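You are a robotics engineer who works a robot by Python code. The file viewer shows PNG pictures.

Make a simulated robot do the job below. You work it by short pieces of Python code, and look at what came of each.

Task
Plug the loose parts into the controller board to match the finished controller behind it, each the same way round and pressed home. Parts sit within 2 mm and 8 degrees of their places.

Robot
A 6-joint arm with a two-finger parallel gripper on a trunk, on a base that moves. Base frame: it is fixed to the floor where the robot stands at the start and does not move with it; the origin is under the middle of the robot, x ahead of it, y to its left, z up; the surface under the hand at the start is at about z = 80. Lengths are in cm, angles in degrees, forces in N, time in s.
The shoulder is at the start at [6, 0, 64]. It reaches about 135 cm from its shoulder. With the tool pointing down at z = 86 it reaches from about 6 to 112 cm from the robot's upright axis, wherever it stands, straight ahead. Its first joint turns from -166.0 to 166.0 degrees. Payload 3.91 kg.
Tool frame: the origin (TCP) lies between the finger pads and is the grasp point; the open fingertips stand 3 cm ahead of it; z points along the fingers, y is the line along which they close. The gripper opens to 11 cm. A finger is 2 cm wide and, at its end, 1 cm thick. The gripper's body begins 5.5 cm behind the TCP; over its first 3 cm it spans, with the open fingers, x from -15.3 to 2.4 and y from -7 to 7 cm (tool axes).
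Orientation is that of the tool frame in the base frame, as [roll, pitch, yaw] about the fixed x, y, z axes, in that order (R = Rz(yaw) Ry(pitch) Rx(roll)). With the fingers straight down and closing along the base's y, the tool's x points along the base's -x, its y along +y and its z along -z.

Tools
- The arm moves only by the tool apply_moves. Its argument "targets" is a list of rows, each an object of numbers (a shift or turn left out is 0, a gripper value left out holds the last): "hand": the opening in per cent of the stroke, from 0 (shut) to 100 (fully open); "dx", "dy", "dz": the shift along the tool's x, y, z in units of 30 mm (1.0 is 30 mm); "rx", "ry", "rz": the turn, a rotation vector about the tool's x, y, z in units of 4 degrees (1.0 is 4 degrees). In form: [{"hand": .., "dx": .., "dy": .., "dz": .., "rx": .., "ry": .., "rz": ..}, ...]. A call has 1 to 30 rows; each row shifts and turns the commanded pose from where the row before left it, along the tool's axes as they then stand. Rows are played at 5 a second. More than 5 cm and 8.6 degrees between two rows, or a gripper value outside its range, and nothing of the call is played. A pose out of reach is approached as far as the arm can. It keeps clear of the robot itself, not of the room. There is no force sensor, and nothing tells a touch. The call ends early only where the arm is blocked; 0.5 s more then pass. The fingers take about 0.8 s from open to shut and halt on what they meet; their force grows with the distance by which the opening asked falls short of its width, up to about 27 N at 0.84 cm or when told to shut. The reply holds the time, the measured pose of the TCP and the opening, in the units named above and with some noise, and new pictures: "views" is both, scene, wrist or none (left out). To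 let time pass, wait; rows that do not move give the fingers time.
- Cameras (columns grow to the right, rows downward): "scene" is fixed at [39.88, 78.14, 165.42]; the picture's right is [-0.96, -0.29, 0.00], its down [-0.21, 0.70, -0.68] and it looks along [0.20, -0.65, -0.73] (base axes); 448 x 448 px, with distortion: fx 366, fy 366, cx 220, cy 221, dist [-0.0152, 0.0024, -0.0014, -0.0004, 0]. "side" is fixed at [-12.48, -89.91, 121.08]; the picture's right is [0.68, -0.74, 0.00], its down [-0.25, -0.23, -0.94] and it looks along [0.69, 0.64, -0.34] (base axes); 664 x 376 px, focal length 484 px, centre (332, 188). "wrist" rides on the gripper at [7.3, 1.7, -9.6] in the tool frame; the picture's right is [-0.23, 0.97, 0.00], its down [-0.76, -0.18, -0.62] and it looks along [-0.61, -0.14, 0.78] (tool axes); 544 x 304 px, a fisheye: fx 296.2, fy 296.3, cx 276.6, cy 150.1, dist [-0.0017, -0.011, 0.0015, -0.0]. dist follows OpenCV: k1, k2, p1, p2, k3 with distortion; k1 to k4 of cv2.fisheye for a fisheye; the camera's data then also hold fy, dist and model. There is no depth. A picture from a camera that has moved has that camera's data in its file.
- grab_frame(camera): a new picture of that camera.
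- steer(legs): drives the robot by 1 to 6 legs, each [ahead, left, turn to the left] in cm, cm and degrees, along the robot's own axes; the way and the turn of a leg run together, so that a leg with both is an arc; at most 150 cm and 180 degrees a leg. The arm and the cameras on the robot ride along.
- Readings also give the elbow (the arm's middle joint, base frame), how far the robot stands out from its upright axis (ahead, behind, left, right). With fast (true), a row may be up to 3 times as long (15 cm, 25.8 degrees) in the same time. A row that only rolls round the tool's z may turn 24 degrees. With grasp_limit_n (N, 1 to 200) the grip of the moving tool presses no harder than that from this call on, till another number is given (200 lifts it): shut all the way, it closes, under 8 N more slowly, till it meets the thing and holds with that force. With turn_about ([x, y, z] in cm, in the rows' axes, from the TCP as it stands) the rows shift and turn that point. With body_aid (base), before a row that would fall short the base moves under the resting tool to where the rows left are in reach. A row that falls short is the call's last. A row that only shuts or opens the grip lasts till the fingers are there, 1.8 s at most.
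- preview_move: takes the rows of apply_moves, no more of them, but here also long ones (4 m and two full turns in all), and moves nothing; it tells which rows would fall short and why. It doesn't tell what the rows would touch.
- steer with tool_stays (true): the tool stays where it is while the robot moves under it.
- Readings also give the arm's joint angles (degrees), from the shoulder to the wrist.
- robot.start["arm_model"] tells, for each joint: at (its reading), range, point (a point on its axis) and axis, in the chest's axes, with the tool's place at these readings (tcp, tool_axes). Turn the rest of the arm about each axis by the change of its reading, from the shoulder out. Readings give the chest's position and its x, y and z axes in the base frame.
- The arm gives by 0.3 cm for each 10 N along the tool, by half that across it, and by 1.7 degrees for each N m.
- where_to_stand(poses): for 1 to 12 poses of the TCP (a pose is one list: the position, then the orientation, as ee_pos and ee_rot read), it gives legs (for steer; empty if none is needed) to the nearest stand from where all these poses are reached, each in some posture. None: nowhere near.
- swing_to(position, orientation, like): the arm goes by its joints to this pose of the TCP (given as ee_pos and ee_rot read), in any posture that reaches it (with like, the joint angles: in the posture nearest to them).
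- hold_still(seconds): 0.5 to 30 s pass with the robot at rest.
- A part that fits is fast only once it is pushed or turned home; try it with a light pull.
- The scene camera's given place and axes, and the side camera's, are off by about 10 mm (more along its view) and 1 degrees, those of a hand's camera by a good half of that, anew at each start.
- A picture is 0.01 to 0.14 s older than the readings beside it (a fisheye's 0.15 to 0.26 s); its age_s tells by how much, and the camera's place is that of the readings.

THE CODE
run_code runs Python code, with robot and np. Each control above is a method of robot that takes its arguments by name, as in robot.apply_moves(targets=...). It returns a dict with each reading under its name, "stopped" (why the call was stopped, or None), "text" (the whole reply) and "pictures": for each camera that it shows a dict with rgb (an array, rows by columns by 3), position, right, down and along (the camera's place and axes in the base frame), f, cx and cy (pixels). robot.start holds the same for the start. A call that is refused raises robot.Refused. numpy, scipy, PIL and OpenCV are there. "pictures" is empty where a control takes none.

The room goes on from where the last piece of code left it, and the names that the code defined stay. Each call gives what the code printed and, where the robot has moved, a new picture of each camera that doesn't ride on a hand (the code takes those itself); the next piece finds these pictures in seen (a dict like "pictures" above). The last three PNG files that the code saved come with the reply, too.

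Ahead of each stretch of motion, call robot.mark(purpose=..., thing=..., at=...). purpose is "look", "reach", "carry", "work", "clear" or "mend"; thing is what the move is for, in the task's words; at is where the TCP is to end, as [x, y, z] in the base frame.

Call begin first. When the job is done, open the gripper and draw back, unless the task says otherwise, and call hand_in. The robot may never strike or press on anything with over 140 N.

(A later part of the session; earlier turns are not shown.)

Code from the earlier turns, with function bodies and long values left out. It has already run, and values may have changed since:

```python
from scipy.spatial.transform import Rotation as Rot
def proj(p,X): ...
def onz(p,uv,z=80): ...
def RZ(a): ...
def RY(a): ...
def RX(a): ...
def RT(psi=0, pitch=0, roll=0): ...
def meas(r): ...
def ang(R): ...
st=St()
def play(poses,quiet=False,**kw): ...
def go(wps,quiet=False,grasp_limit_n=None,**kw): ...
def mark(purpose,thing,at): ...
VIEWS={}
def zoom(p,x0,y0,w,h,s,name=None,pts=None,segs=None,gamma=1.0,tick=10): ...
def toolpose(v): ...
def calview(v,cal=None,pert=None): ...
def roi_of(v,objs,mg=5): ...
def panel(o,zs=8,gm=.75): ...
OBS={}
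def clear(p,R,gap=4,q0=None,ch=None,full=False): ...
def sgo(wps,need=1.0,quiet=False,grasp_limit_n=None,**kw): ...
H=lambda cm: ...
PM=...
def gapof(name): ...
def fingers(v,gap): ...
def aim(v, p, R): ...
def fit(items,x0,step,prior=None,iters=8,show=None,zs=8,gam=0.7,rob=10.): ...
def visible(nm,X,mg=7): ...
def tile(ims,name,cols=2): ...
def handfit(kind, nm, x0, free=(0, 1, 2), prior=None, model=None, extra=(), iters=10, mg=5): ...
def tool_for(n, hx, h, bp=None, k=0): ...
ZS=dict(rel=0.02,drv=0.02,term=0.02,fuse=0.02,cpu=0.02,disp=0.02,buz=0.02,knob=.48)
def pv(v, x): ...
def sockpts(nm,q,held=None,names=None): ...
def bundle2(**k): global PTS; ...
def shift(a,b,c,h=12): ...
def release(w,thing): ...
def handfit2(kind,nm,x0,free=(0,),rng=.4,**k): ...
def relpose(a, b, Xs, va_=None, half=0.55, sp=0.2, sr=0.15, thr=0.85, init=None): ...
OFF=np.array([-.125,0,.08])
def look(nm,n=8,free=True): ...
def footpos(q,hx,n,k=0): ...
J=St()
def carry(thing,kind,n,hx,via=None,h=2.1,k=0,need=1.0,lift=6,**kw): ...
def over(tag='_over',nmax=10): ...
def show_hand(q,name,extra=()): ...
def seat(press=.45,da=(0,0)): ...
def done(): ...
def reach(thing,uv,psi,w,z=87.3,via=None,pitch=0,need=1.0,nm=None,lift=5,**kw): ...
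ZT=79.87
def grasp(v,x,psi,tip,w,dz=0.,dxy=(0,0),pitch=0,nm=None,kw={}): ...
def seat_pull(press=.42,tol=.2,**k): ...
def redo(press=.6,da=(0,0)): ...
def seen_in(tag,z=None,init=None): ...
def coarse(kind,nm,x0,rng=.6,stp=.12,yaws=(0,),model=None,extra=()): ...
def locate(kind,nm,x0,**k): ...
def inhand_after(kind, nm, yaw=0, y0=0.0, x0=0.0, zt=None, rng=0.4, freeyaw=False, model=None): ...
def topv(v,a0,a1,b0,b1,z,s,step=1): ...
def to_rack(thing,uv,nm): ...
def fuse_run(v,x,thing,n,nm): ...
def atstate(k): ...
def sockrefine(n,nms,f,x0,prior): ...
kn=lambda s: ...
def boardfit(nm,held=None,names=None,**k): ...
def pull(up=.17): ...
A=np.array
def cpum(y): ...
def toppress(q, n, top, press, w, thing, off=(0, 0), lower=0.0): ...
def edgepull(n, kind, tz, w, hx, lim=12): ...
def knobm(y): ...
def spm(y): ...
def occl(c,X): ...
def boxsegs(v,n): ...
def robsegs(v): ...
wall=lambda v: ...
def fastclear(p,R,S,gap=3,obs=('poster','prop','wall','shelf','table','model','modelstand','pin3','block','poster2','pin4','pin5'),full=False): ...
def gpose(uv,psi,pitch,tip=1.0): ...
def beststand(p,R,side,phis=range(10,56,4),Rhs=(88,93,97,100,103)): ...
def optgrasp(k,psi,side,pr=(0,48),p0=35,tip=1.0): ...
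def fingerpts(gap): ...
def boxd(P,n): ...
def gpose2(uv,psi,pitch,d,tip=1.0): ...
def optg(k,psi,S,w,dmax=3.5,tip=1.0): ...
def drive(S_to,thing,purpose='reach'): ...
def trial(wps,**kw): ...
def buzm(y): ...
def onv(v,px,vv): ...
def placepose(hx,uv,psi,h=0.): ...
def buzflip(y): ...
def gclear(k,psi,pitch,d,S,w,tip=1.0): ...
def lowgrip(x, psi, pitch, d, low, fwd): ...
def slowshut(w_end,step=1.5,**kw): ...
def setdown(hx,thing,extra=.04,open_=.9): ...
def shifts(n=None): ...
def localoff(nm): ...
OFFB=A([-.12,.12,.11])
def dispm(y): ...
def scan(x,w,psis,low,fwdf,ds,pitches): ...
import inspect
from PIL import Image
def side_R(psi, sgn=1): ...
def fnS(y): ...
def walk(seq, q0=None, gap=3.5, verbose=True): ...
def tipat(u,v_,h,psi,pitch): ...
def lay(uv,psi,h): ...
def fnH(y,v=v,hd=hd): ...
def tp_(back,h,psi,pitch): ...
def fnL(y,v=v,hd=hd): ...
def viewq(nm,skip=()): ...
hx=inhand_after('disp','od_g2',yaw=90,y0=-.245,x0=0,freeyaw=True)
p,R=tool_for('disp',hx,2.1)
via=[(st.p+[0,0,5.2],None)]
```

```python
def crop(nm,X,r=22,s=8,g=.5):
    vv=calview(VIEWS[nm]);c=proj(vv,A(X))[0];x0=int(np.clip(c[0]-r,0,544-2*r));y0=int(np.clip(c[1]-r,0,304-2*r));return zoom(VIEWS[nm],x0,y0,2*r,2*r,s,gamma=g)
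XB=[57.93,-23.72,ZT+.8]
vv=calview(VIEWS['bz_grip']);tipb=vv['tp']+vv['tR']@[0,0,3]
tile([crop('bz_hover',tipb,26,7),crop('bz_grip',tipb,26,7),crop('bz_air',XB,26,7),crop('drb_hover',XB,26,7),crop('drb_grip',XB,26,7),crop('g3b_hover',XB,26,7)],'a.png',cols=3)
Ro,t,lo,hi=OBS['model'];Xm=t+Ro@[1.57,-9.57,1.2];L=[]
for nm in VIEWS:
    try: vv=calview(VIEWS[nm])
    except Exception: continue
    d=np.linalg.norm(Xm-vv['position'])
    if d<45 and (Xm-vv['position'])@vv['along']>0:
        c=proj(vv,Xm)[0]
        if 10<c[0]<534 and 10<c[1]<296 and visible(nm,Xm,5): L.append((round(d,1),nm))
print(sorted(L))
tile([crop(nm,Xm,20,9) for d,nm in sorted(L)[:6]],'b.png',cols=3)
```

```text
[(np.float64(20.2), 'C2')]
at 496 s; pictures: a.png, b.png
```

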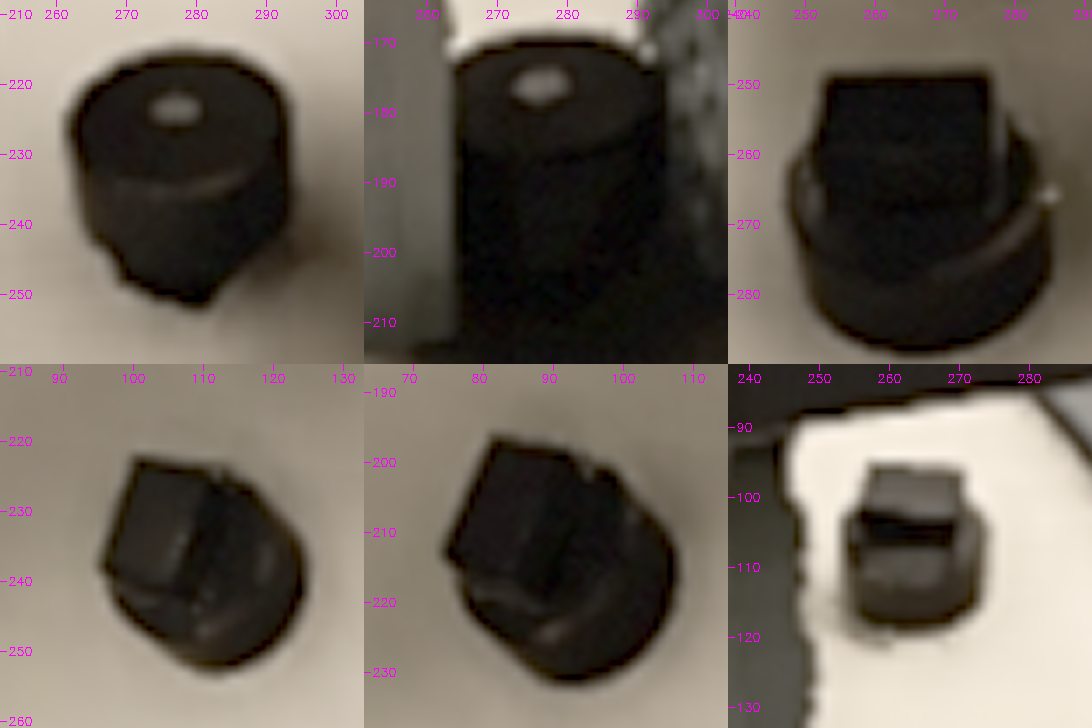

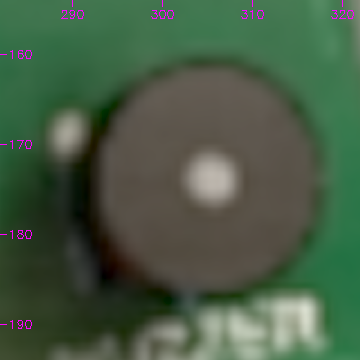

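```python
OBS['board']=(np.eye(3),np.zeros(3),A([52.3,26.2,80]),A([69,49.8,83.6]))
OBS['pliers']=(np.eye(3),np.zeros(3),A([71,2,80]),A([84,20,81]))
XU=A([57.93,-23.72]);PB=-18.
def bzpose(uv,psi,f1,z1,pt=58):
    # tool whose low fingertip corner is f1 past the part's axis and z1 over the table
    R=RT(psi,pt);return A([uv[0],uv[1],ZT+z1])+f1*(RZ(psi)@[1,0,0])-R@[1,0,3],R
bu=OBS.pop('buzU')
p1,R1=bzpose(XU,PB,-.1,1.0);ph,Rh_=bzpose(XU,PB,-1.2,3.6)
print(clear(p1,R1,2.4,full=True)[0][:5])
wB=[(st.p+[0,0,5.5],None),(A([51,17,95]),RT(-60,15),H(2.4)),(A([49,0,95]),RT(-35,35)),(ph+[-1.5,4,4.5],RT(PB,52)),(ph,Rh_)]
h0=st.hand;st.hand=H(2.2);bd=OBS.pop('board');print(trial(wB,blend=4,vend=.8));st.hand=h0;OBS['board']=bd
walk([(p1,R1),(p1+[0,0,4],R1),tipat(52,-10,12.5,-12,30),tipat(51.5,5,12.5,-3,-10),tipat(52.3,12.5,8,0,-26),tipat(52.3,12.5,.65,0,-26),tipat(52.3,12.5,5,0,-20),tipat(49,12.5,7,0,50),tipat(48,12.5,5.5,0,75),tipat(48,12.5,1.6,0,88),tipat(51.3,12.5,1.17,0,88),tipat(51.3,12.5,6,0,88),tipat(56,21,9,-40,40),tipat(62.2,28.3,7,-90,-2)],gap=2.6)
```

```text
[(0.5, 'finger', 'strip'), (0.6, 'cam', 'table'), (3.4, 'cam', 'strip'), (3.7, 'rail', 'strip'), (4.3, 'teal', 'strip')]
rows 19 nearest [(2.6, 'finger', 'strip', 18), (2.8, 'finger', 'pin2', 10), (3.0, 'cam', 'table', 18)] joint margin 22 ik 0.00
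(2.6, np.float64(22.118036479631513), np.float64(4.973799150320701e-14))
[ 55.9 -23.1  87.3] [-18.  58.   0.] q [ 86.  18.  98.  70.  49. -99.] jm 47 e 0.00 (2.0, 'cam', 'table') [(3.9, 'cam', 'table'), (4.1, 'finger', 'strip')]
[50.5 -9.7 95. ] [-12.  30.   0.] q [ 83.   6.  99.  29.  62. -70.] jm 48 e 0.00 (5.3, 'finger', 'strip') [(7.9, 'finger', 'pin2'), (10.3, 'finger', 'pin1')]
[52.   5.  95.3] [ -3. -10.   0.] q [ 66.   2. 101.  -8.  84. -49.] jm 31 e 0.00 (3.3, 'finger', 'pin2') [(3.8, 'finger', 'pin2'), (9.6, 'brown', 'prop2')]
[53.6 12.5 90.6] [ -0. -26.   0.] q [ 56.   2. 108. -18.  90. -41.] jm 25 e 0.00 (4.0, 'brown', 'pin0') [(4.0, 'brown', 'pin0'), (5.7, 'finger', 'pin8')]
[53.6 12.5 83.2] [ -0. -26.   0.] q [ 56.   4. 113. -18.  82. -38.] jm 29 e 0.00 (1.3, 'brown', 'pliers') [(1.3, 'brown', 'pliers'), (1.4, 'brown', 'table')]
[53.3 12.5 87.7] [ -0. -20.   0.] q [ 57.   1. 111. -14.  83. -42.] jm 32 e 0.00 (2.1, 'finger', 'clawbase') [(3.2, 'brown', 'pin0'), (3.7, 'finger', 'pin8')]
[46.7 12.5 88.8] [-0. 50.  0.] q [  86.  -12.  130.   57.   61. -103.] jm 17 e 0.00 (3.6, 'brown', 'pin0') [(6.0, 'finger', 'clawbase'), (8.2, 'finger', 'pin8')]
[45.1 12.5 86.1] [-0. 75.  0.] q [  94.   -8.  138.   83.   74. -128.] jm 9 e 0.00 (5.0, 'finger', 'clawbase') [(5.0, 'finger', 'clawbase'), (8.4, 'rail', 'table')]
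[45.  12.5 81.6] [-0. 88.  0.] q [  95.    0.  143.   94.   84. -143.] jm 4 e 0.00 (3.5, 'finger', 'clawbase') [(3.5, 'finger', 'clawbase'), (5.9, 'rail', 'table')]
[48.3 12.5 81.1] [-0. 88.  0.] q [  91.    1.  143.   98.   82. -144.] jm 4 e 0.00 (1.7, 'finger', 'clawbase') [(1.7, 'finger', 'clawbase'), (2.6, 'rail', 'table')]
[48.3 12.5 86. ] [-0. 88.  0.] q [  91.   -3.  140.   97.   81. -137.] jm 6 e 0.00 (2.2, 'finger', 'clawbase') [(4.2, 'finger', 'clawbase'), (5.1, 'rail', 'table')]
[54.5 22.2 91.2] [-40.  40.   0.] q [ 55. -24. 132.   3.  31.  -5.] jm 6 e 0.00 (4.2, 'finger', 'pin8') [(5.5, 'finger', 'board'), (6.4, 'finger', 'pin8')]
[62.2 28.2 89.9] [-90.  -2.   0.] q [ 43.  -8. 116.   2.  73.  58.] jm 16 e 0.00 (3.2, 'finger', 'board') [(3.2, 'finger', 'board'), (8.1, 'brown', 'pin0')]
at 496 s; pictures: none, as the robot has not moved
```

```python
print('gear',onz(calview(VIEWS['od_lay']),[178,285],ZT+.5),onz(calview(VIEWS['od_lay']),[92,255],ZT+.5))
done()
PT1=56
p1,R1=bzpose(XU,PB,-.1,1.0,PT1);ph,Rh_=bzpose(XU,PB,-1.0,3.2,PT1)
mark('mend','buzzer',p1)
bd=OBS.pop('board')
wB=[(st.p+[0,0,5.5],None),(A([50.5,17,95]),RT(-60,15),H(2.4)),(A([48.5,0,95]),RT(-35,35)),(ph-OFF+[-1.5,4,4.5],RT(PB,52)),(ph-OFF,Rh_)]
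sgo(wB,need=2,blend=4,vend=.7);OBS['board']=bd
v=look('bu_hover');v=localoff('bu_hover')
Image.fromarray(VIEWS['bu_hover']['rgb'].astype(np.uint8)).resize((1088,608),Image.BICUBIC).save('a.png')
tile([crop('bu_hover',XB,30,12)],'b.png')
```

```text
gear [[69.079 18.864 80.37 ]] [[70.191 11.974 80.37 ]]
rows 20 nearest [(2.1, 'finger', 'strip', 19), (2.8, 'cam', 'table', 19), (3.2, 'finger', 'pin2', 10)] joint margin 22 ik 0.00
t501.1 n20 cmd [ 55.265 -22.935  85.467] [-18.  56.   0.] err [-0.138  0.077  0.063] [0.231 0.345 0.065] gap 2.29
local offset [-0.125  0.072  0.083]
at 502 s; pictures: scene, side, a.png, b.png
```

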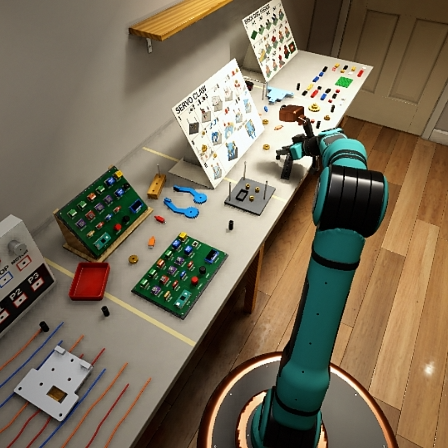

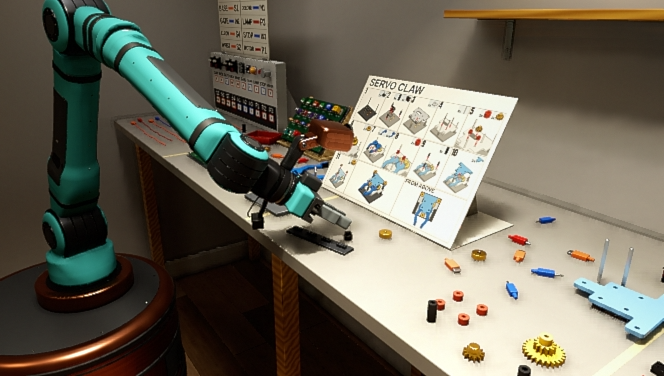

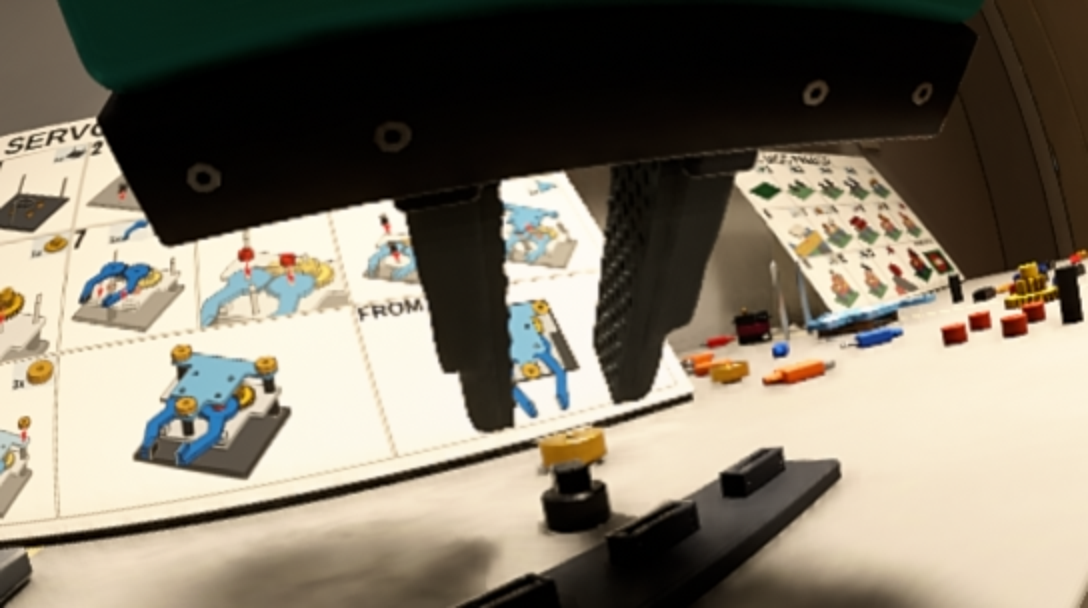

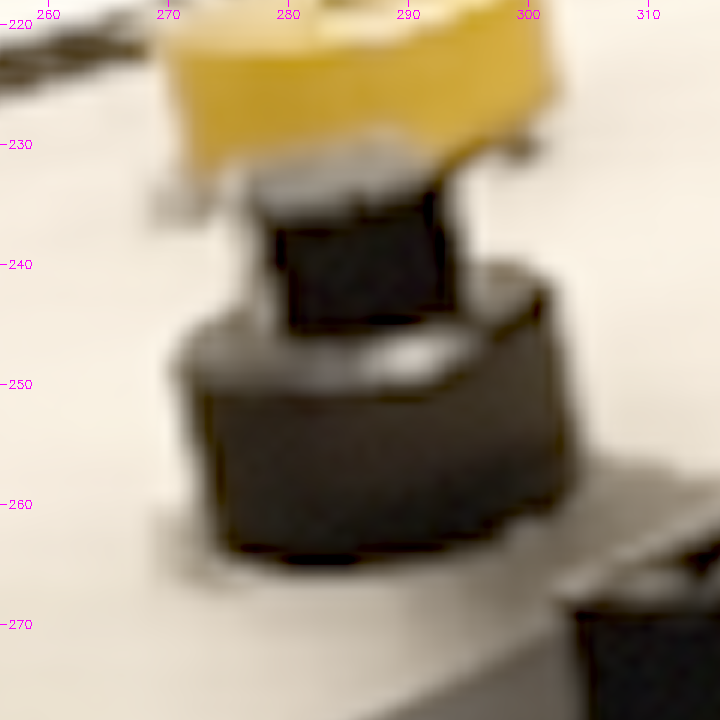

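```python
def bzf(y): return [('c','body',A([-y[4],-y[4],0]),A([y[4],y[4],y[0]])),('b','plug',A([-y[2],-y[3],y[0]]),A([y[2],y[3],y[1]]))]
its=[];nms=['bu_hover','bz_air','drb_hover','drb_grip','g3b_hover']
x0=np.r_[[57.93,-23.72]*len(nms),72,.85,1.5,.41,.57,.88]
for i,nm in enumerate(nms):
    vv=calview(VIEWS[nm]);hd=fingers(vv,gapof(nm))
    fn=lambda x,vv=vv,hd=hd,i=i:(vv,[(RZ(x[-6]),A([x[2*i],x[2*i+1],ZT]),bzf(x[-5:]),'p'),hd])
    its.append((fn,roi_of(vv,fn(x0)[1][:1],5)))
xx=fit(its,x0,[.03]*10+[1.5]+[.025]*5,prior=[.5]*10+[10]+[.1]*5,iters=14);print(xx,fit.sd,fit.rms)
tile([panel(o,9)[1] for o in fit.out],'b.png',cols=3)
for px in([306,280],[349,262],[304,268],[347,250]): print(px,[onz(v,px,ZT+h)[0].round(2)[:2] for h in(.3,.9,1.2)])
```

```text
[ 57.916 -23.72   57.918 -23.742  57.913 -23.728  57.94  -23.699  57.867 -23.94   70.752   0.899   1.512   0.419   0.559   0.86 ] [0.019 0.01  0.004 0.005 0.004 0.004 0.005 0.005 0.003 0.006 0.363 0.007 0.005 0.004 0.004 0.002] 4.777946364689645
[306, 280] [array([ 54.39, -22.56]), array([ 53.08, -21.84]), array([ 52.42, -21.48])]
[349, 262] [array([ 54.33, -24.85]), array([ 53.02, -23.83]), array([ 52.37, -23.32])]
[304, 268] [array([ 55.74, -23.31]), array([ 54.25, -22.49]), array([ 53.51, -22.08])]
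[347, 250] [array([ 55.79, -25.97]), array([ 54.3 , -24.81]), array([ 53.55, -24.23])]
at 502 s; pictures: b.png
```

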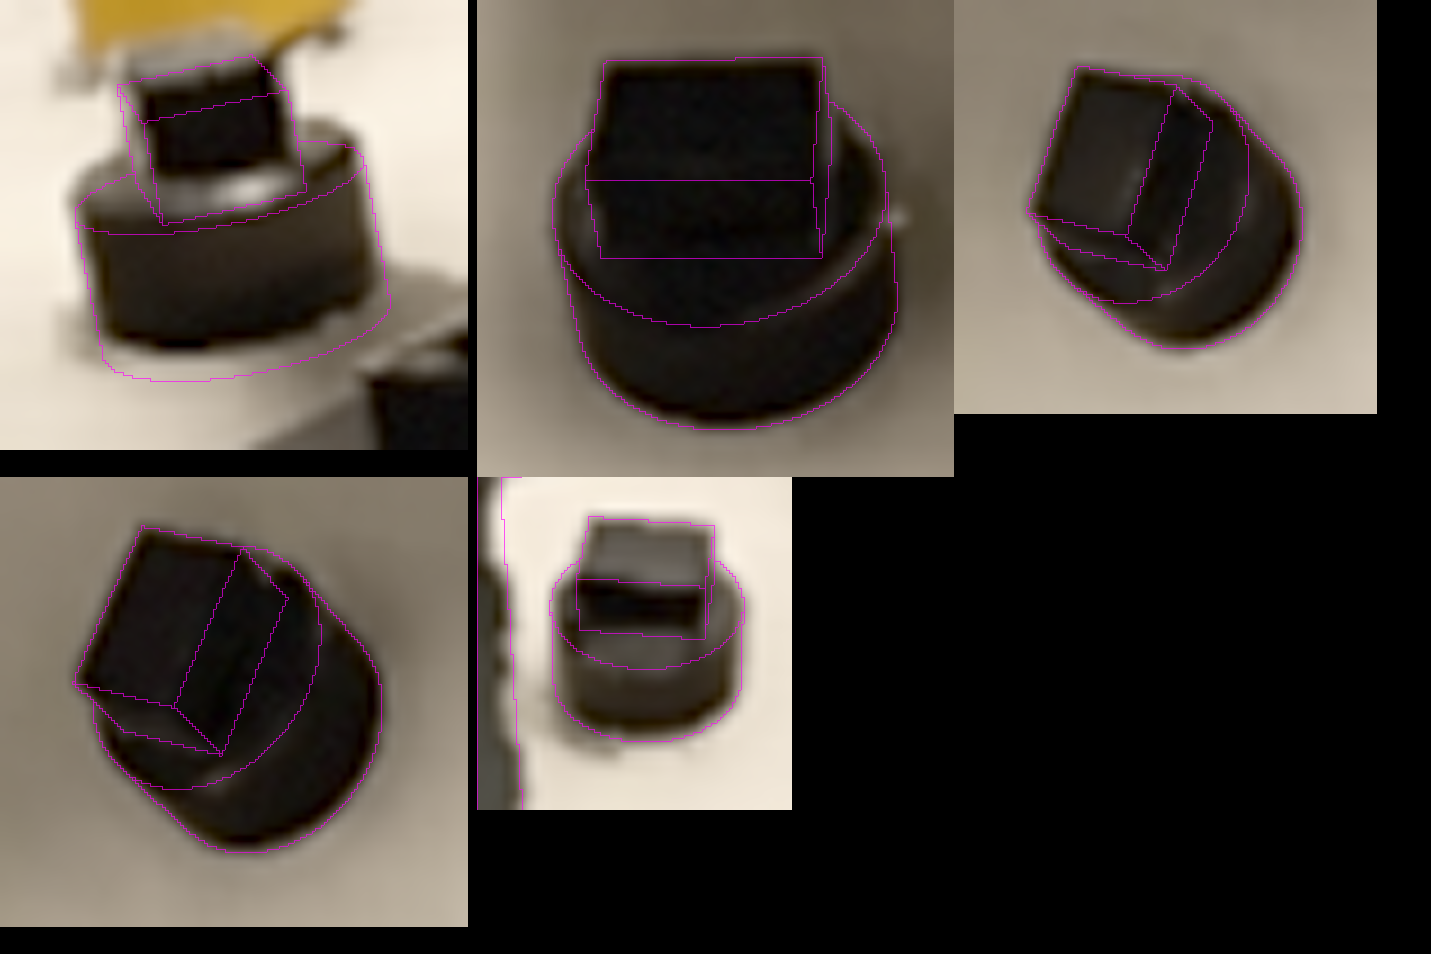

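```python
BZ=[.9,1.51,.415,.56,.86];XU=A([57.92,-23.72]);PB=-19.2
def bzview(nm,z0=.19):
    vv=calview(VIEWS[nm]);hd=fingers(vv,gapof(nm));lat=RZ(PB)@[0,1,0];fw=RZ(PB)@[1,0,0]
    fn=lambda x:(vv,[(RZ(70.8+x[3]),A([*XU,ZT+x[0]])+x[1]*lat+x[2]*fw,bzf(BZ),'p'),hd])
    x=fit([(fn,roi_of(vv,fn([z0,0,0,0])[1][:1],5))],[z0,0,0,0],[.03,.03,.03,1.5],prior=[.3,.3,.03,1],iters=12);print('dz,lat,fwd,yaw',x,fit.rms);tile(panel(fit.out[0],12),'b.png')
    return vv,A([*XU,ZT+x[0]])+x[1]*lat+x[2]*fw
v,cB=bzview('bu_hover')
print([ (np.round(m[0]-st.p,2),np.degrees(Rot.from_matrix(m[1]@st.R.T).as_rotvec()).round(2)) for m in (meas(st.last),toolpose(VIEWS['bu_hover']))])
```

```text
dz,lat,fwd,yaw [ 0.167  0.002  0.007 -0.709] 7.577729391779406
[(array([-0.14,  0.03,  0.04]), array([0.12, 0.17, 0.08])), (array([-0.1 ,  0.11,  0.14]), array([0.15, 0.27, 0.19]))]
at 502 s; pictures: b.png
```

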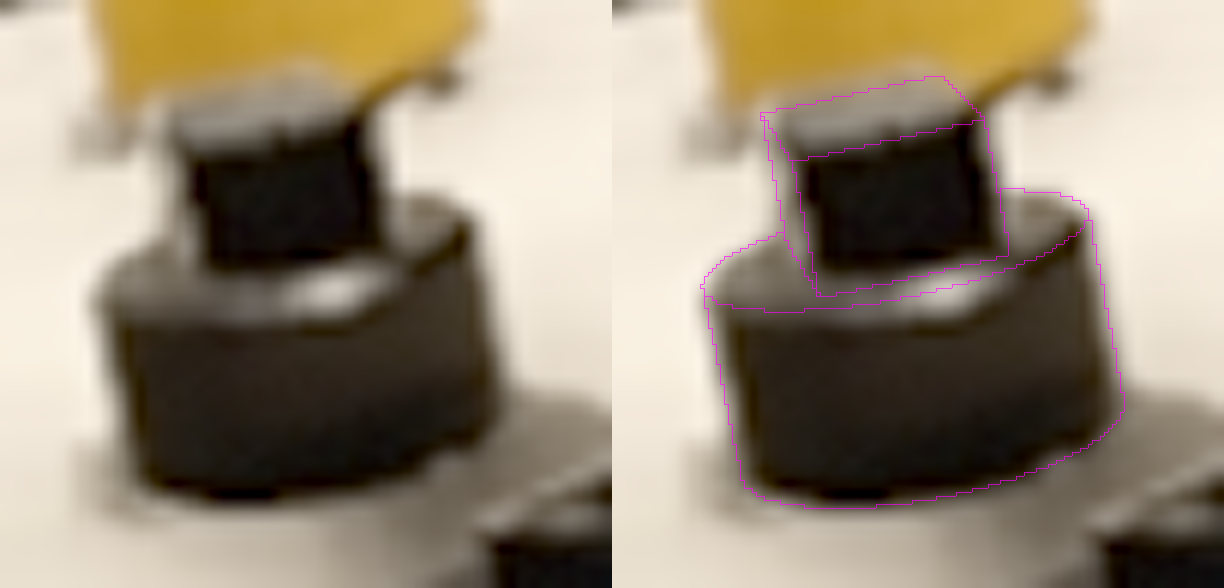

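```python
p1,R1=bzpose(cB[:2],PB,-.1,1.02+cB[2]-ZT,PT1);pc,Rc=aim(v,p1,R1);print(pc-st.p,clear(pc+OFF,Rc,2.3)[0])
go([(pc+[-.3,.1,.9],Rc),(pc,Rc)],acc=.7,vend=.35,blend=.6)
v2=look('bu_low');v2=localoff('bu_low')
v2,cB2=bzview('bu_low',.1)
lc=v2['tp']+v2['tR']@[1,0,3];print('corner: over foot %.2f, fwd %.2f, lat %.2f'%(lc[2]-cB2[2],(lc-cB2)@RZ(PB)@[1,0,0],(lc-cB2)@RZ(PB)@[0,1,0]))
Image.fromarray(VIEWS['bu_low']['rgb'].astype(np.uint8)).resize((1088,608),Image.BICUBIC).save('a.png')
```

```text
[ 0.872 -0.19  -1.986] [(0.6, 'finger', 'strip'), (0.7, 'cam', 'table'), (3.5, 'cam', 'strip')]
t502.7 n4 cmd [ 56.137 -23.126  83.481] [-19.388  56.298   0.033] err [-0.21   0.111  0.309] [-0.131  0.466  0.09 ] gap 2.29
local offset [-0.155  0.117  0.213]
dz,lat,fwd,yaw [ 0.186 -0.038  0.028 -0.574] 8.824451510827917
corner: over foot 1.13, fwd -0.17, lat 0.06
at 503 s; pictures: scene, side, b.png, a.png
```

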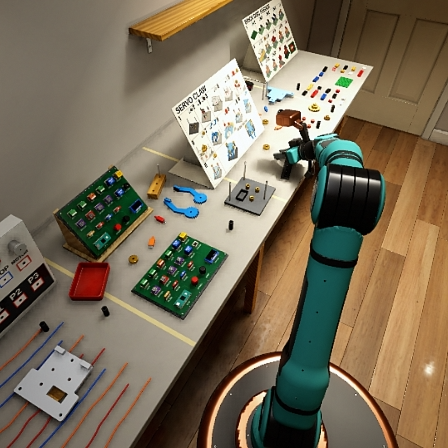

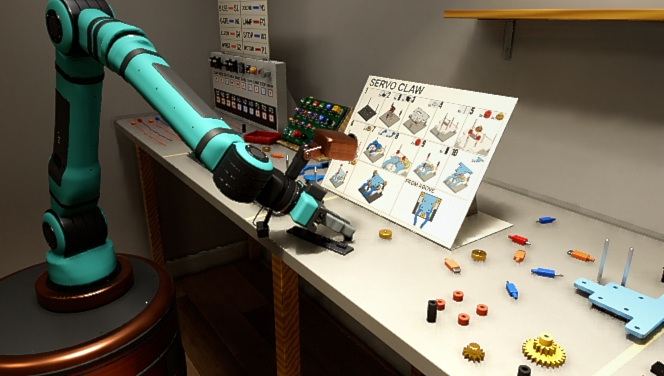

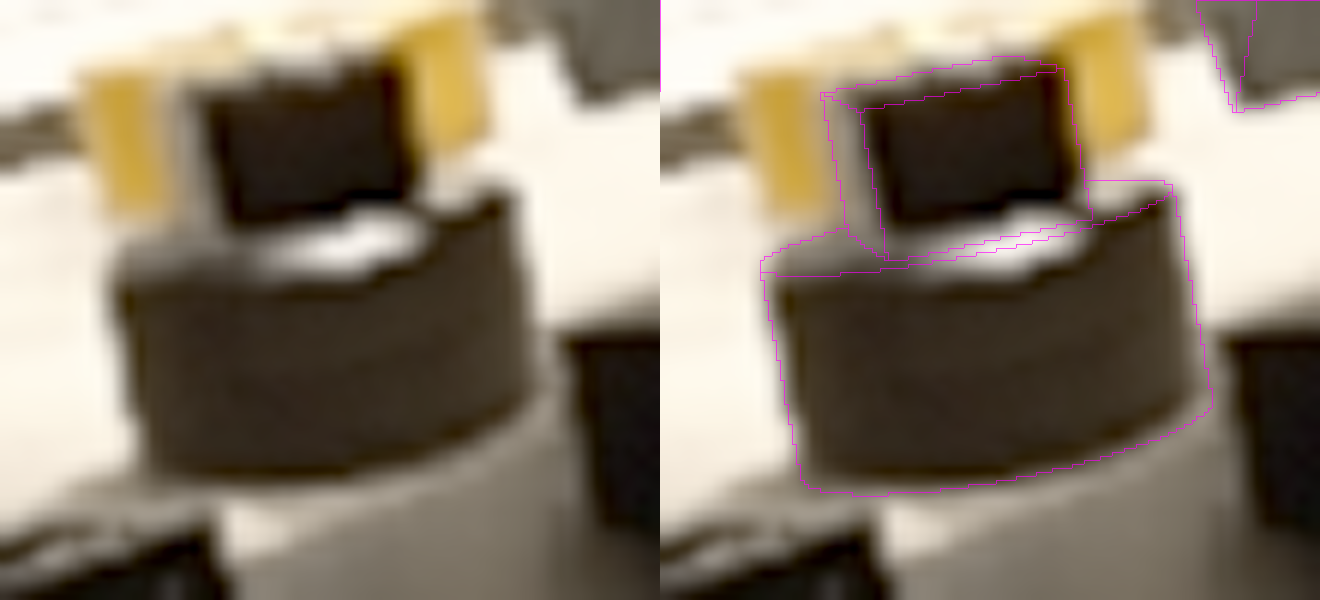

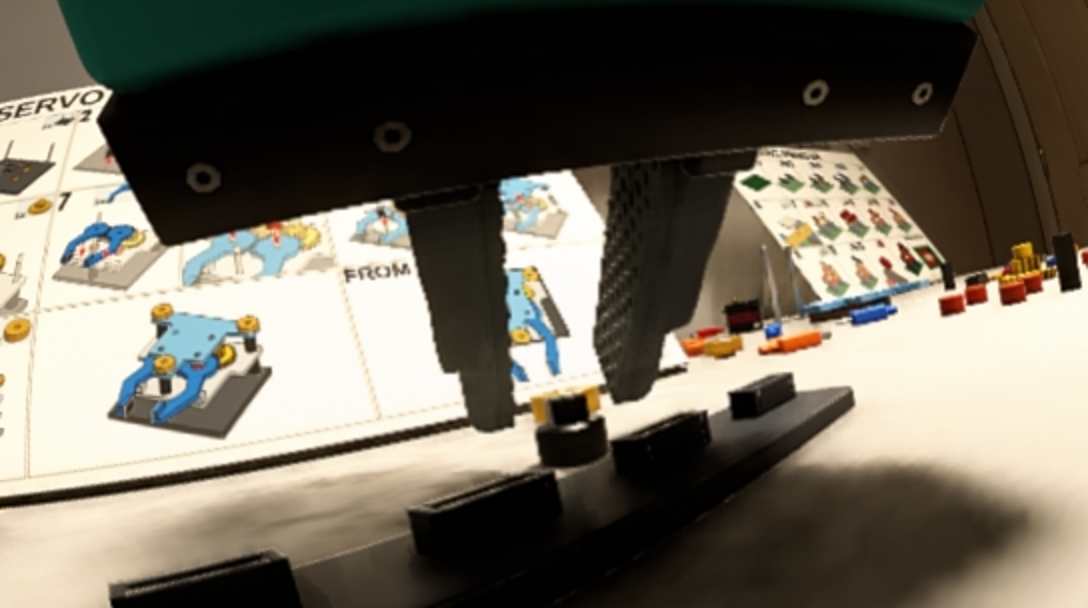

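```python
pn=st.p+RZ(PB)@[.08,-.05,-.14];R=st.R
play([(pn,R,H(1.8)),(pn,R,H(1.3)),(pn,R,0.)])
v3=look('bu_grip');v3=localoff('bu_grip')
v3,cB3=bzview('bu_grip',.15)
lc=v3['tp']+v3['tR']@[1,0,3];print('gap',st.last['finger_gap'],'corner: over foot %.2f, fwd %.2f, lat %.2f'%(lc[2]-cB3[2],(lc-cB3)@RZ(PB)@[1,0,0],(lc-cB3)@RZ(PB)@[0,1,0]))
```

```text
t504.0 n3 cmd [ 56.196 -23.199  83.341] [-19.388  56.298   0.033] err [-0.12   0.155  0.169] [-0.13   0.466 -0.01 ] gap 0.81
local offset [-0.111  0.14   0.155]
dz,lat,fwd,yaw [ 0.151  0.044  0.008 -1.192] 6.648261087214527
gap 0.81 corner: over foot 0.96, fwd -0.04, lat -0.04
at 505 s; pictures: scene, side, b.png
```

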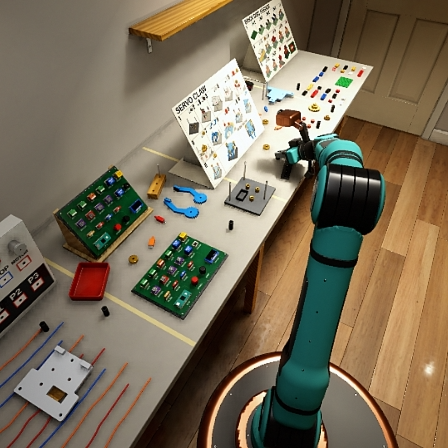

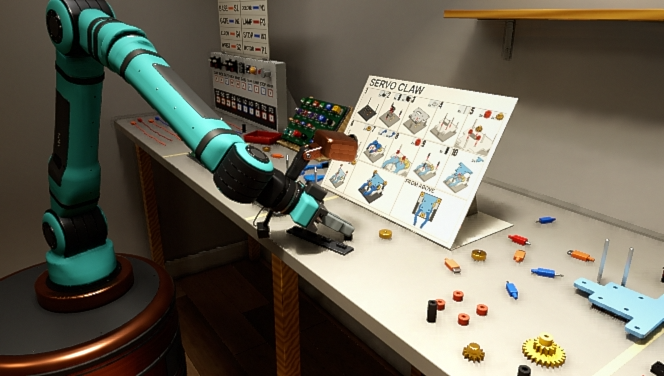

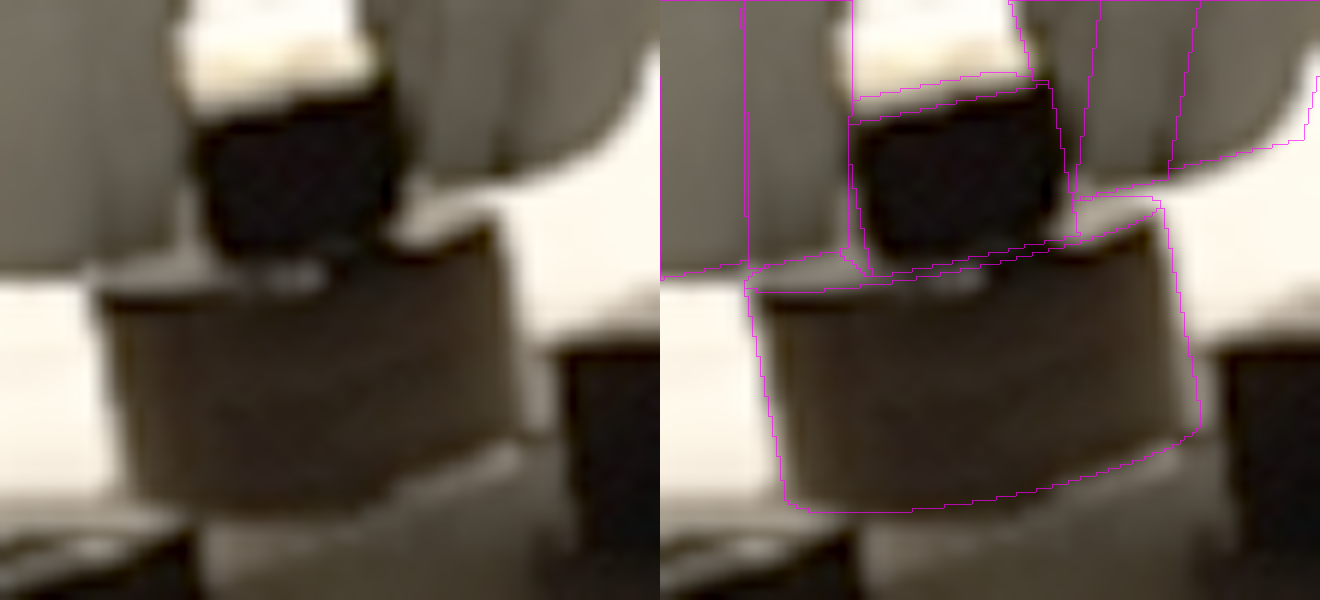

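```python
RB=v3['tR'].T@RZ(PB+90);tB=v3['tR'].T@(cB3-v3['tp']);tB[1]=0;print(tB)
OFF[:]=OFFB
def laybz(uv,psi,pt,h):
    R=RT(psi,pt);Rp=R@RB;rim=R@tB+.86*np.array([np.cos(a_)*Rp[:,0]+np.sin(a_)*Rp[:,1] for a_ in np.radians(np.arange(0,360,5))])
    o=R@tB;return A([uv[0]-o[0],uv[1]-o[1],ZT+h-rim[:,2].min()])-OFF,R
UB=(50.3,12.8)
pl,Rl=laybz(UB,0,-26,1.5);print(pl,'finger corner',[(pl+OFF+Rl@[s,0,3])[2]-ZT-1.5 for s in(-1,1)],'axis',Rl@RB[:,2])
OBS['pliers']=(np.eye(3),np.zeros(3),A([65.5,8,80]),A([84,23,80.6]))
wC=[(st.p+[-.3,.2,4.5],None),(A([51.5,-12,94]),RT(-12,30)),(A([50.5,3,95.5]),RT(-4,-5)),(pl+[0,0,7],Rl),(pl,Rl)]
print(trial(wC,blend=3.5,vend=.7,acc=1.0));print(clear(pl+OFF-[0,0,1.5],Rl,2,full=True)[0][:5])
mark('mend','buzzer',pl-[0,0,1.5])
sgo(wC,need=1.2,blend=3.5,vend=.7,acc=1.0)
v=look('bu_lay');print(st.last['finger_gap'])
Image.fromarray(VIEWS['bu_lay']['rgb'].astype(np.uint8)).resize((1088,608),Image.BICUBIC).save('a.png')
hd=fingers(v,gapof('bu_lay'))
def fnB(y,v=v,hd=hd):
    return v,[(v['tR']@RB@RX(y[2]),v['tp']+v['tR']@(tB+[y[0],0,y[1]]),bzf(BZ),'p'),hd]
yb=fit([(fnB,roi_of(v,fnB([0,0,0])[1][:1],6))],[0,0,0],[.03,.03,1.5],prior=[.1,.1,8],iters=12);print(yb,fit.sd,fit.rms);tile(panel(fit.out[0],12),'b.png')
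```

```text
[1.779 0.    3.57 ]
[53.584 12.68  84.54 ] finger corner [np.float64(0.14530693969000197), np.float64(1.022049233268163)] axis [ 0.99  -0.005  0.141]
rows 19 nearest [(1.0, 'cam', 'table', 0), (1.3, 'finger', 'strip', 0), (2.0, 'brown', 'pliers', 18)] joint margin 26 ik 0.00
(1.0, np.float64(25.66383363934287), np.float64(3.907985046680551e-14))
[(0.6, 'brown', 'pliers'), (1.3, 'brown', 'table'), (1.7, 'finger', 'pin8'), (1.9, 'finger', 'clawbase'), (2.7, 'brown', 'clawbase')]
rows 19 nearest [(1.0, 'cam', 'table', 0), (1.3, 'finger', 'strip', 0), (2.0, 'brown', 'pliers', 18)] joint margin 26 ik 0.00
Traceback (most recent call last):
  File "code216", line 12, in <module>
    sgo(wC,need=1.2,blend=3.5,vend=.7,acc=1.0)
    ~~~^^^^^^^^^^^^^^^^^^^^^^^^^^^^^^^^^^^^^^^
  File "code23", line 45, in sgo
    assert d>=need and jm>2 and e<.05,'path too close'
           ^^^^^^^^^^^^^^^^^^^^^^^^^^
AssertionError: path too close
at 505 s; pictures: none, as the robot has not moved
```

```python
sgo(wC,need=.9,blend=3.5,vend=.7,acc=1.0)
v=look('bu_lay');print(st.last['finger_gap'])
Image.fromarray(VIEWS['bu_lay']['rgb'].astype(np.uint8)).resize((1088,608),Image.BICUBIC).save('a.png')
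hd=fingers(v,gapof('bu_lay'))
def fnB(y,v=v,hd=hd):
    return v,[(v['tR']@RB@RX(y[2]),v['tp']+v['tR']@(tB+[y[0],0,y[1]]),bzf(BZ),'p'),hd]
yb=fit([(fnB,roi_of(v,fnB([0,0,0])[1][:1],6))],[0,0,0],[.03,.03,1.5],prior=[.1,.1,8],iters=12);print(yb,fit.sd,fit.rms);tile(panel(fit.out[0],12),'b.png')
```

```text
rows 19 nearest [(1.0, 'cam', 'table', 0), (1.3, 'finger', 'strip', 0), (2.0, 'brown', 'pliers', 18)] joint margin 26 ik 0.00
t508.7 n19 cmd [53.584 12.68  84.54 ] [ -0. -26.   0.] err [-0.128  0.175  0.3  ] [0.09  0.3   0.056] gap 0.81
0.81
[-0.098  0.212 -3.554] [0.006 0.009 0.267] 6.386127858133971
at 509 s; pictures: scene, side, a.png, b.png
```

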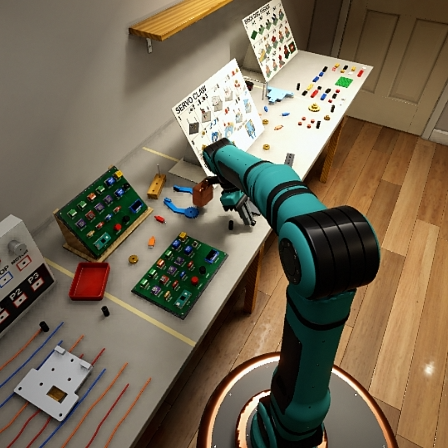

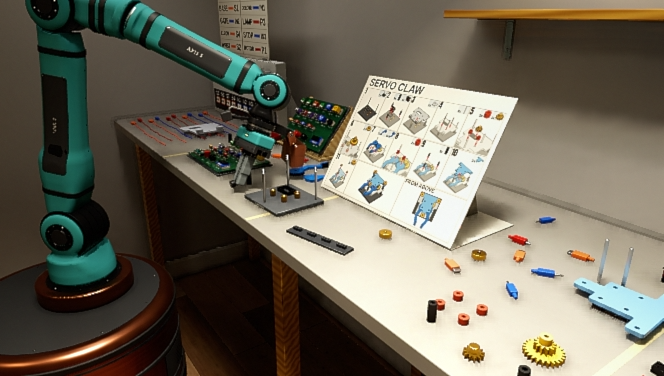

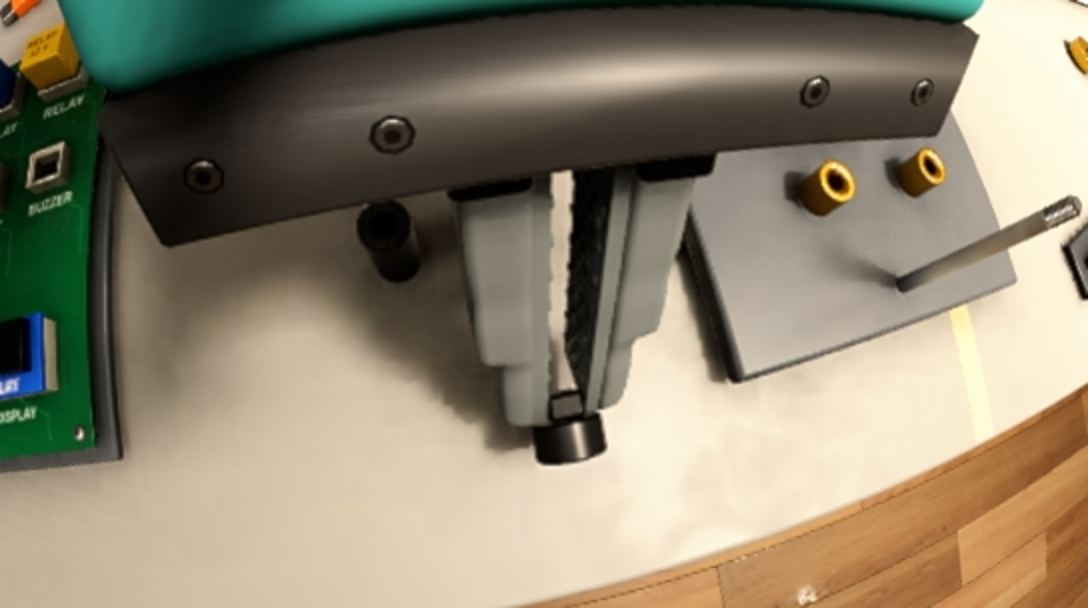

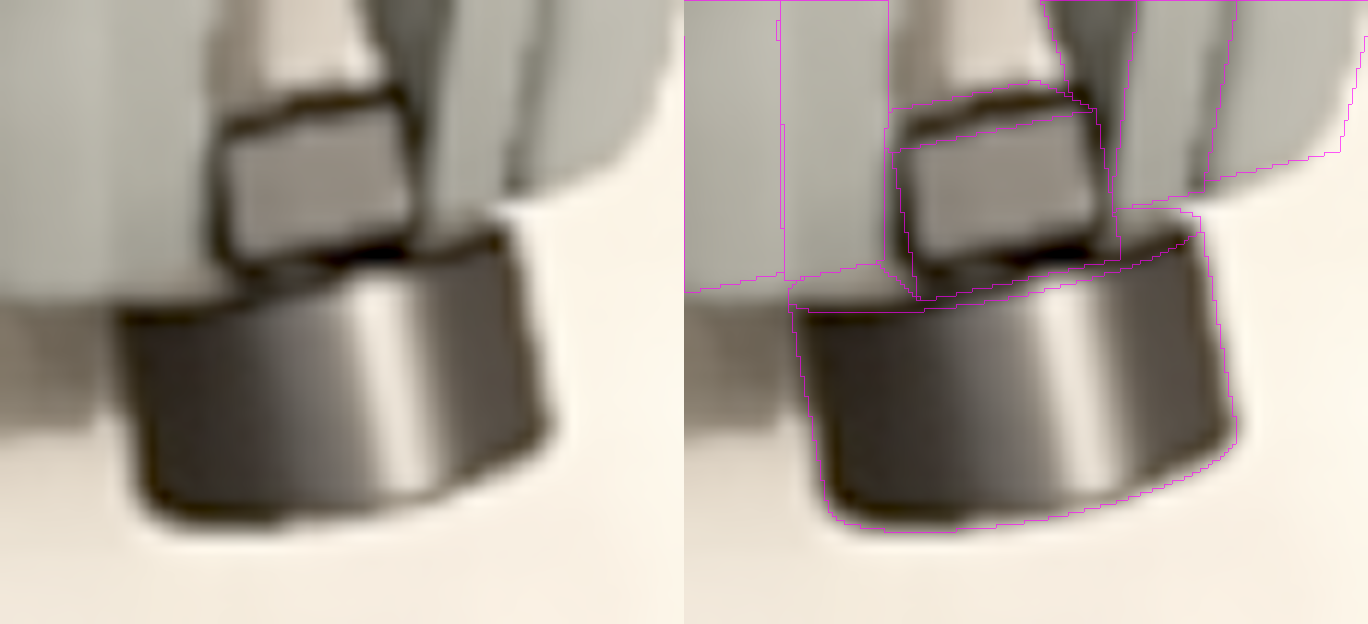

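```python
print('claw corner',onz(v,[368,189],ZT),'edge',onz(v,[300,295],ZT))
ez=np.mean([st.log[-1][3][2]-st.p[2],meas(st.last)[0][2]-st.p[2],toolpose(VIEWS['bu_lay'])[0][2]-st.p[2]]);print(ez)
dz=1.5+(ez-OFF[2])-.08
go([(st.p-[0,0,dz],None)],acc=.6,vend=.2)
p0=st.p.copy();R=st.R
play([(p0,R,H(1.18)),(p0+[.1,0,.03],R,H(1.18)),(p0+[.25,0,.08],R,H(1.18))])
v=look('bu_laid');hd=fingers(v,gapof('bu_laid'))
def sideB(y):
    # y: u, v of the top face's centre, heading of the axis, tilt (plug down +), roll
    ax=RZ(y[2])@RY(y[3]);Rp=ax@np.c_[[0,1,0],[0,0,1],[1,0,0]]@RZ(y[4])
    t=np.radians(y[3]);h=.86*np.cos(t)+(.9*np.sin(t) if t>0 else 0)
    return Rp,A([y[0],y[1],ZT+h])
def fitside(nm,y0,prior=(.4,.4,8,10,8)):
    vv=calview(VIEWS[nm]);hd=fingers(vv,gapof(nm))
    fn=lambda y:(vv,[(*sideB(y),bzf(BZ),'p'),hd])
    y=fit([(fn,roi_of(vv,fn(y0)[1][:1],6))],y0,[.03,.03,1.5,1.5,2],prior=list(prior),iters=14);print(y,fit.sd,'rms %.1f'%fit.rms);return y
ys=fitside('bu_laid',[*UB,0,0,0]);tile(panel(fit.out[0],12),'b.png')
```

```text
claw corner [[51.143  6.939 79.87 ]] edge [[45.981 12.481 79.87 ]]
0.23219820595828367
t510.3 n5 cmd [53.584 12.68  82.998] [ -0. -26.   0.] err [-0.153  0.098  0.452] [-0.001  0.5    0.2  ] gap 0.81
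t511.4 n3 cmd [53.834 12.68  83.078] [ -0. -26.   0.] err [-0.222  0.208  0.172] [0.269 0.301 0.168] gap 1.2
[50.266 12.581  9.115 -4.91  12.712] [0.005 0.004 0.259 0.434 0.68 ] rms 7.3
at 512 s; pictures: scene, side, b.png
```

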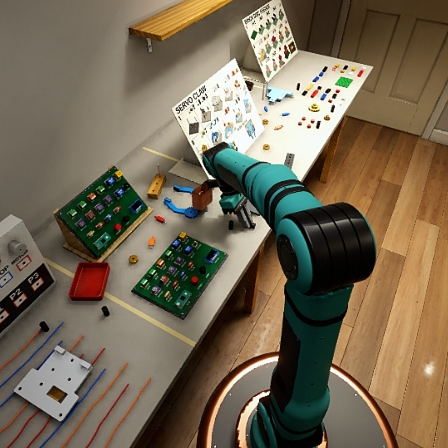

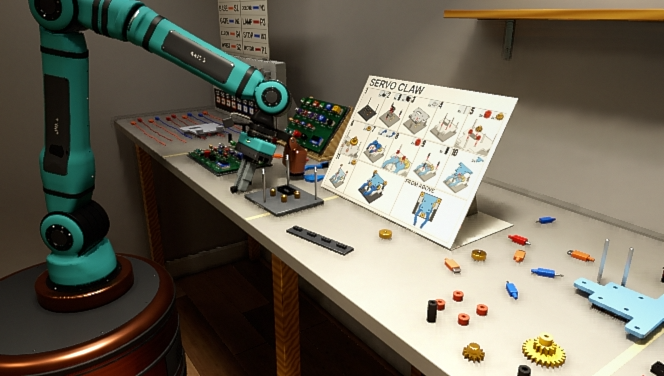

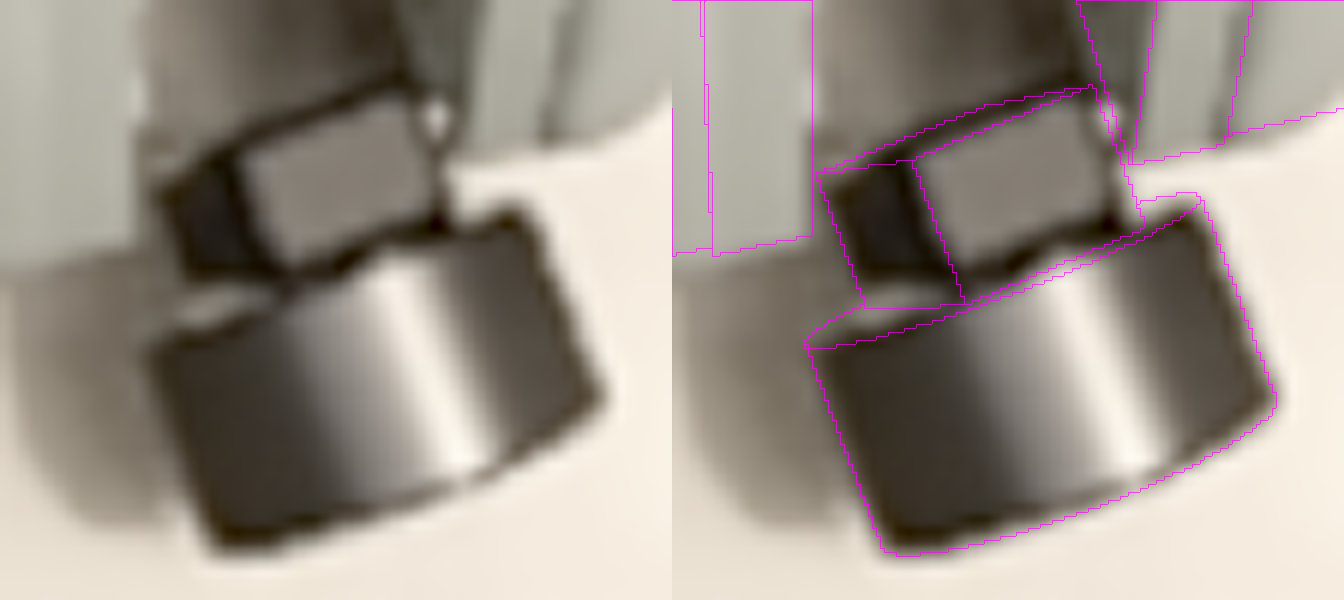

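```python
robot.hold_still(seconds=1.0)
v=look('bu_laid2');ys2=fitside('bu_laid2',ys)
ys3=fitside('bu_laid2',[*ys2[:3],0,ys2[4]],prior=(.4,.4,8,.01,8))
tile([zoom(VIEWS[n],250,180,66,60,11,gamma=.6) for n in('bu_laid','bu_laid2')],'a.png');tile(panel(fit.out[0],12),'b.png')
Rp,tp_B=sideB(ys3);C=np.array([[sx*.415,sy*.56,z] for sx in(-1,1) for sy in(-1,1) for z in(.9,1.51)])@Rp.T+tp_B
print(((C-v['tp'])@v['tR']).round(2))
```

```text
[50.259 12.579  8.899 -4.215 13.172] [0.005 0.004 0.248 0.452 0.618] rms 6.7
[50.211 12.569  8.715 -0.    13.435] [0.003 0.003 0.249 0.01  0.695] rms 6.8
[[ 0.9  -0.38  3.89]
 [ 0.36 -0.28  3.62]
 [ 1.35 -0.62  2.9 ]
 [ 0.81 -0.53  2.63]
 [ 1.09  0.42  3.78]
 [ 0.55  0.52  3.51]
 [ 1.54  0.18  2.78]
 [ 1.    0.27  2.52]]
at 513 s; pictures: scene, side, a.png, b.png
```

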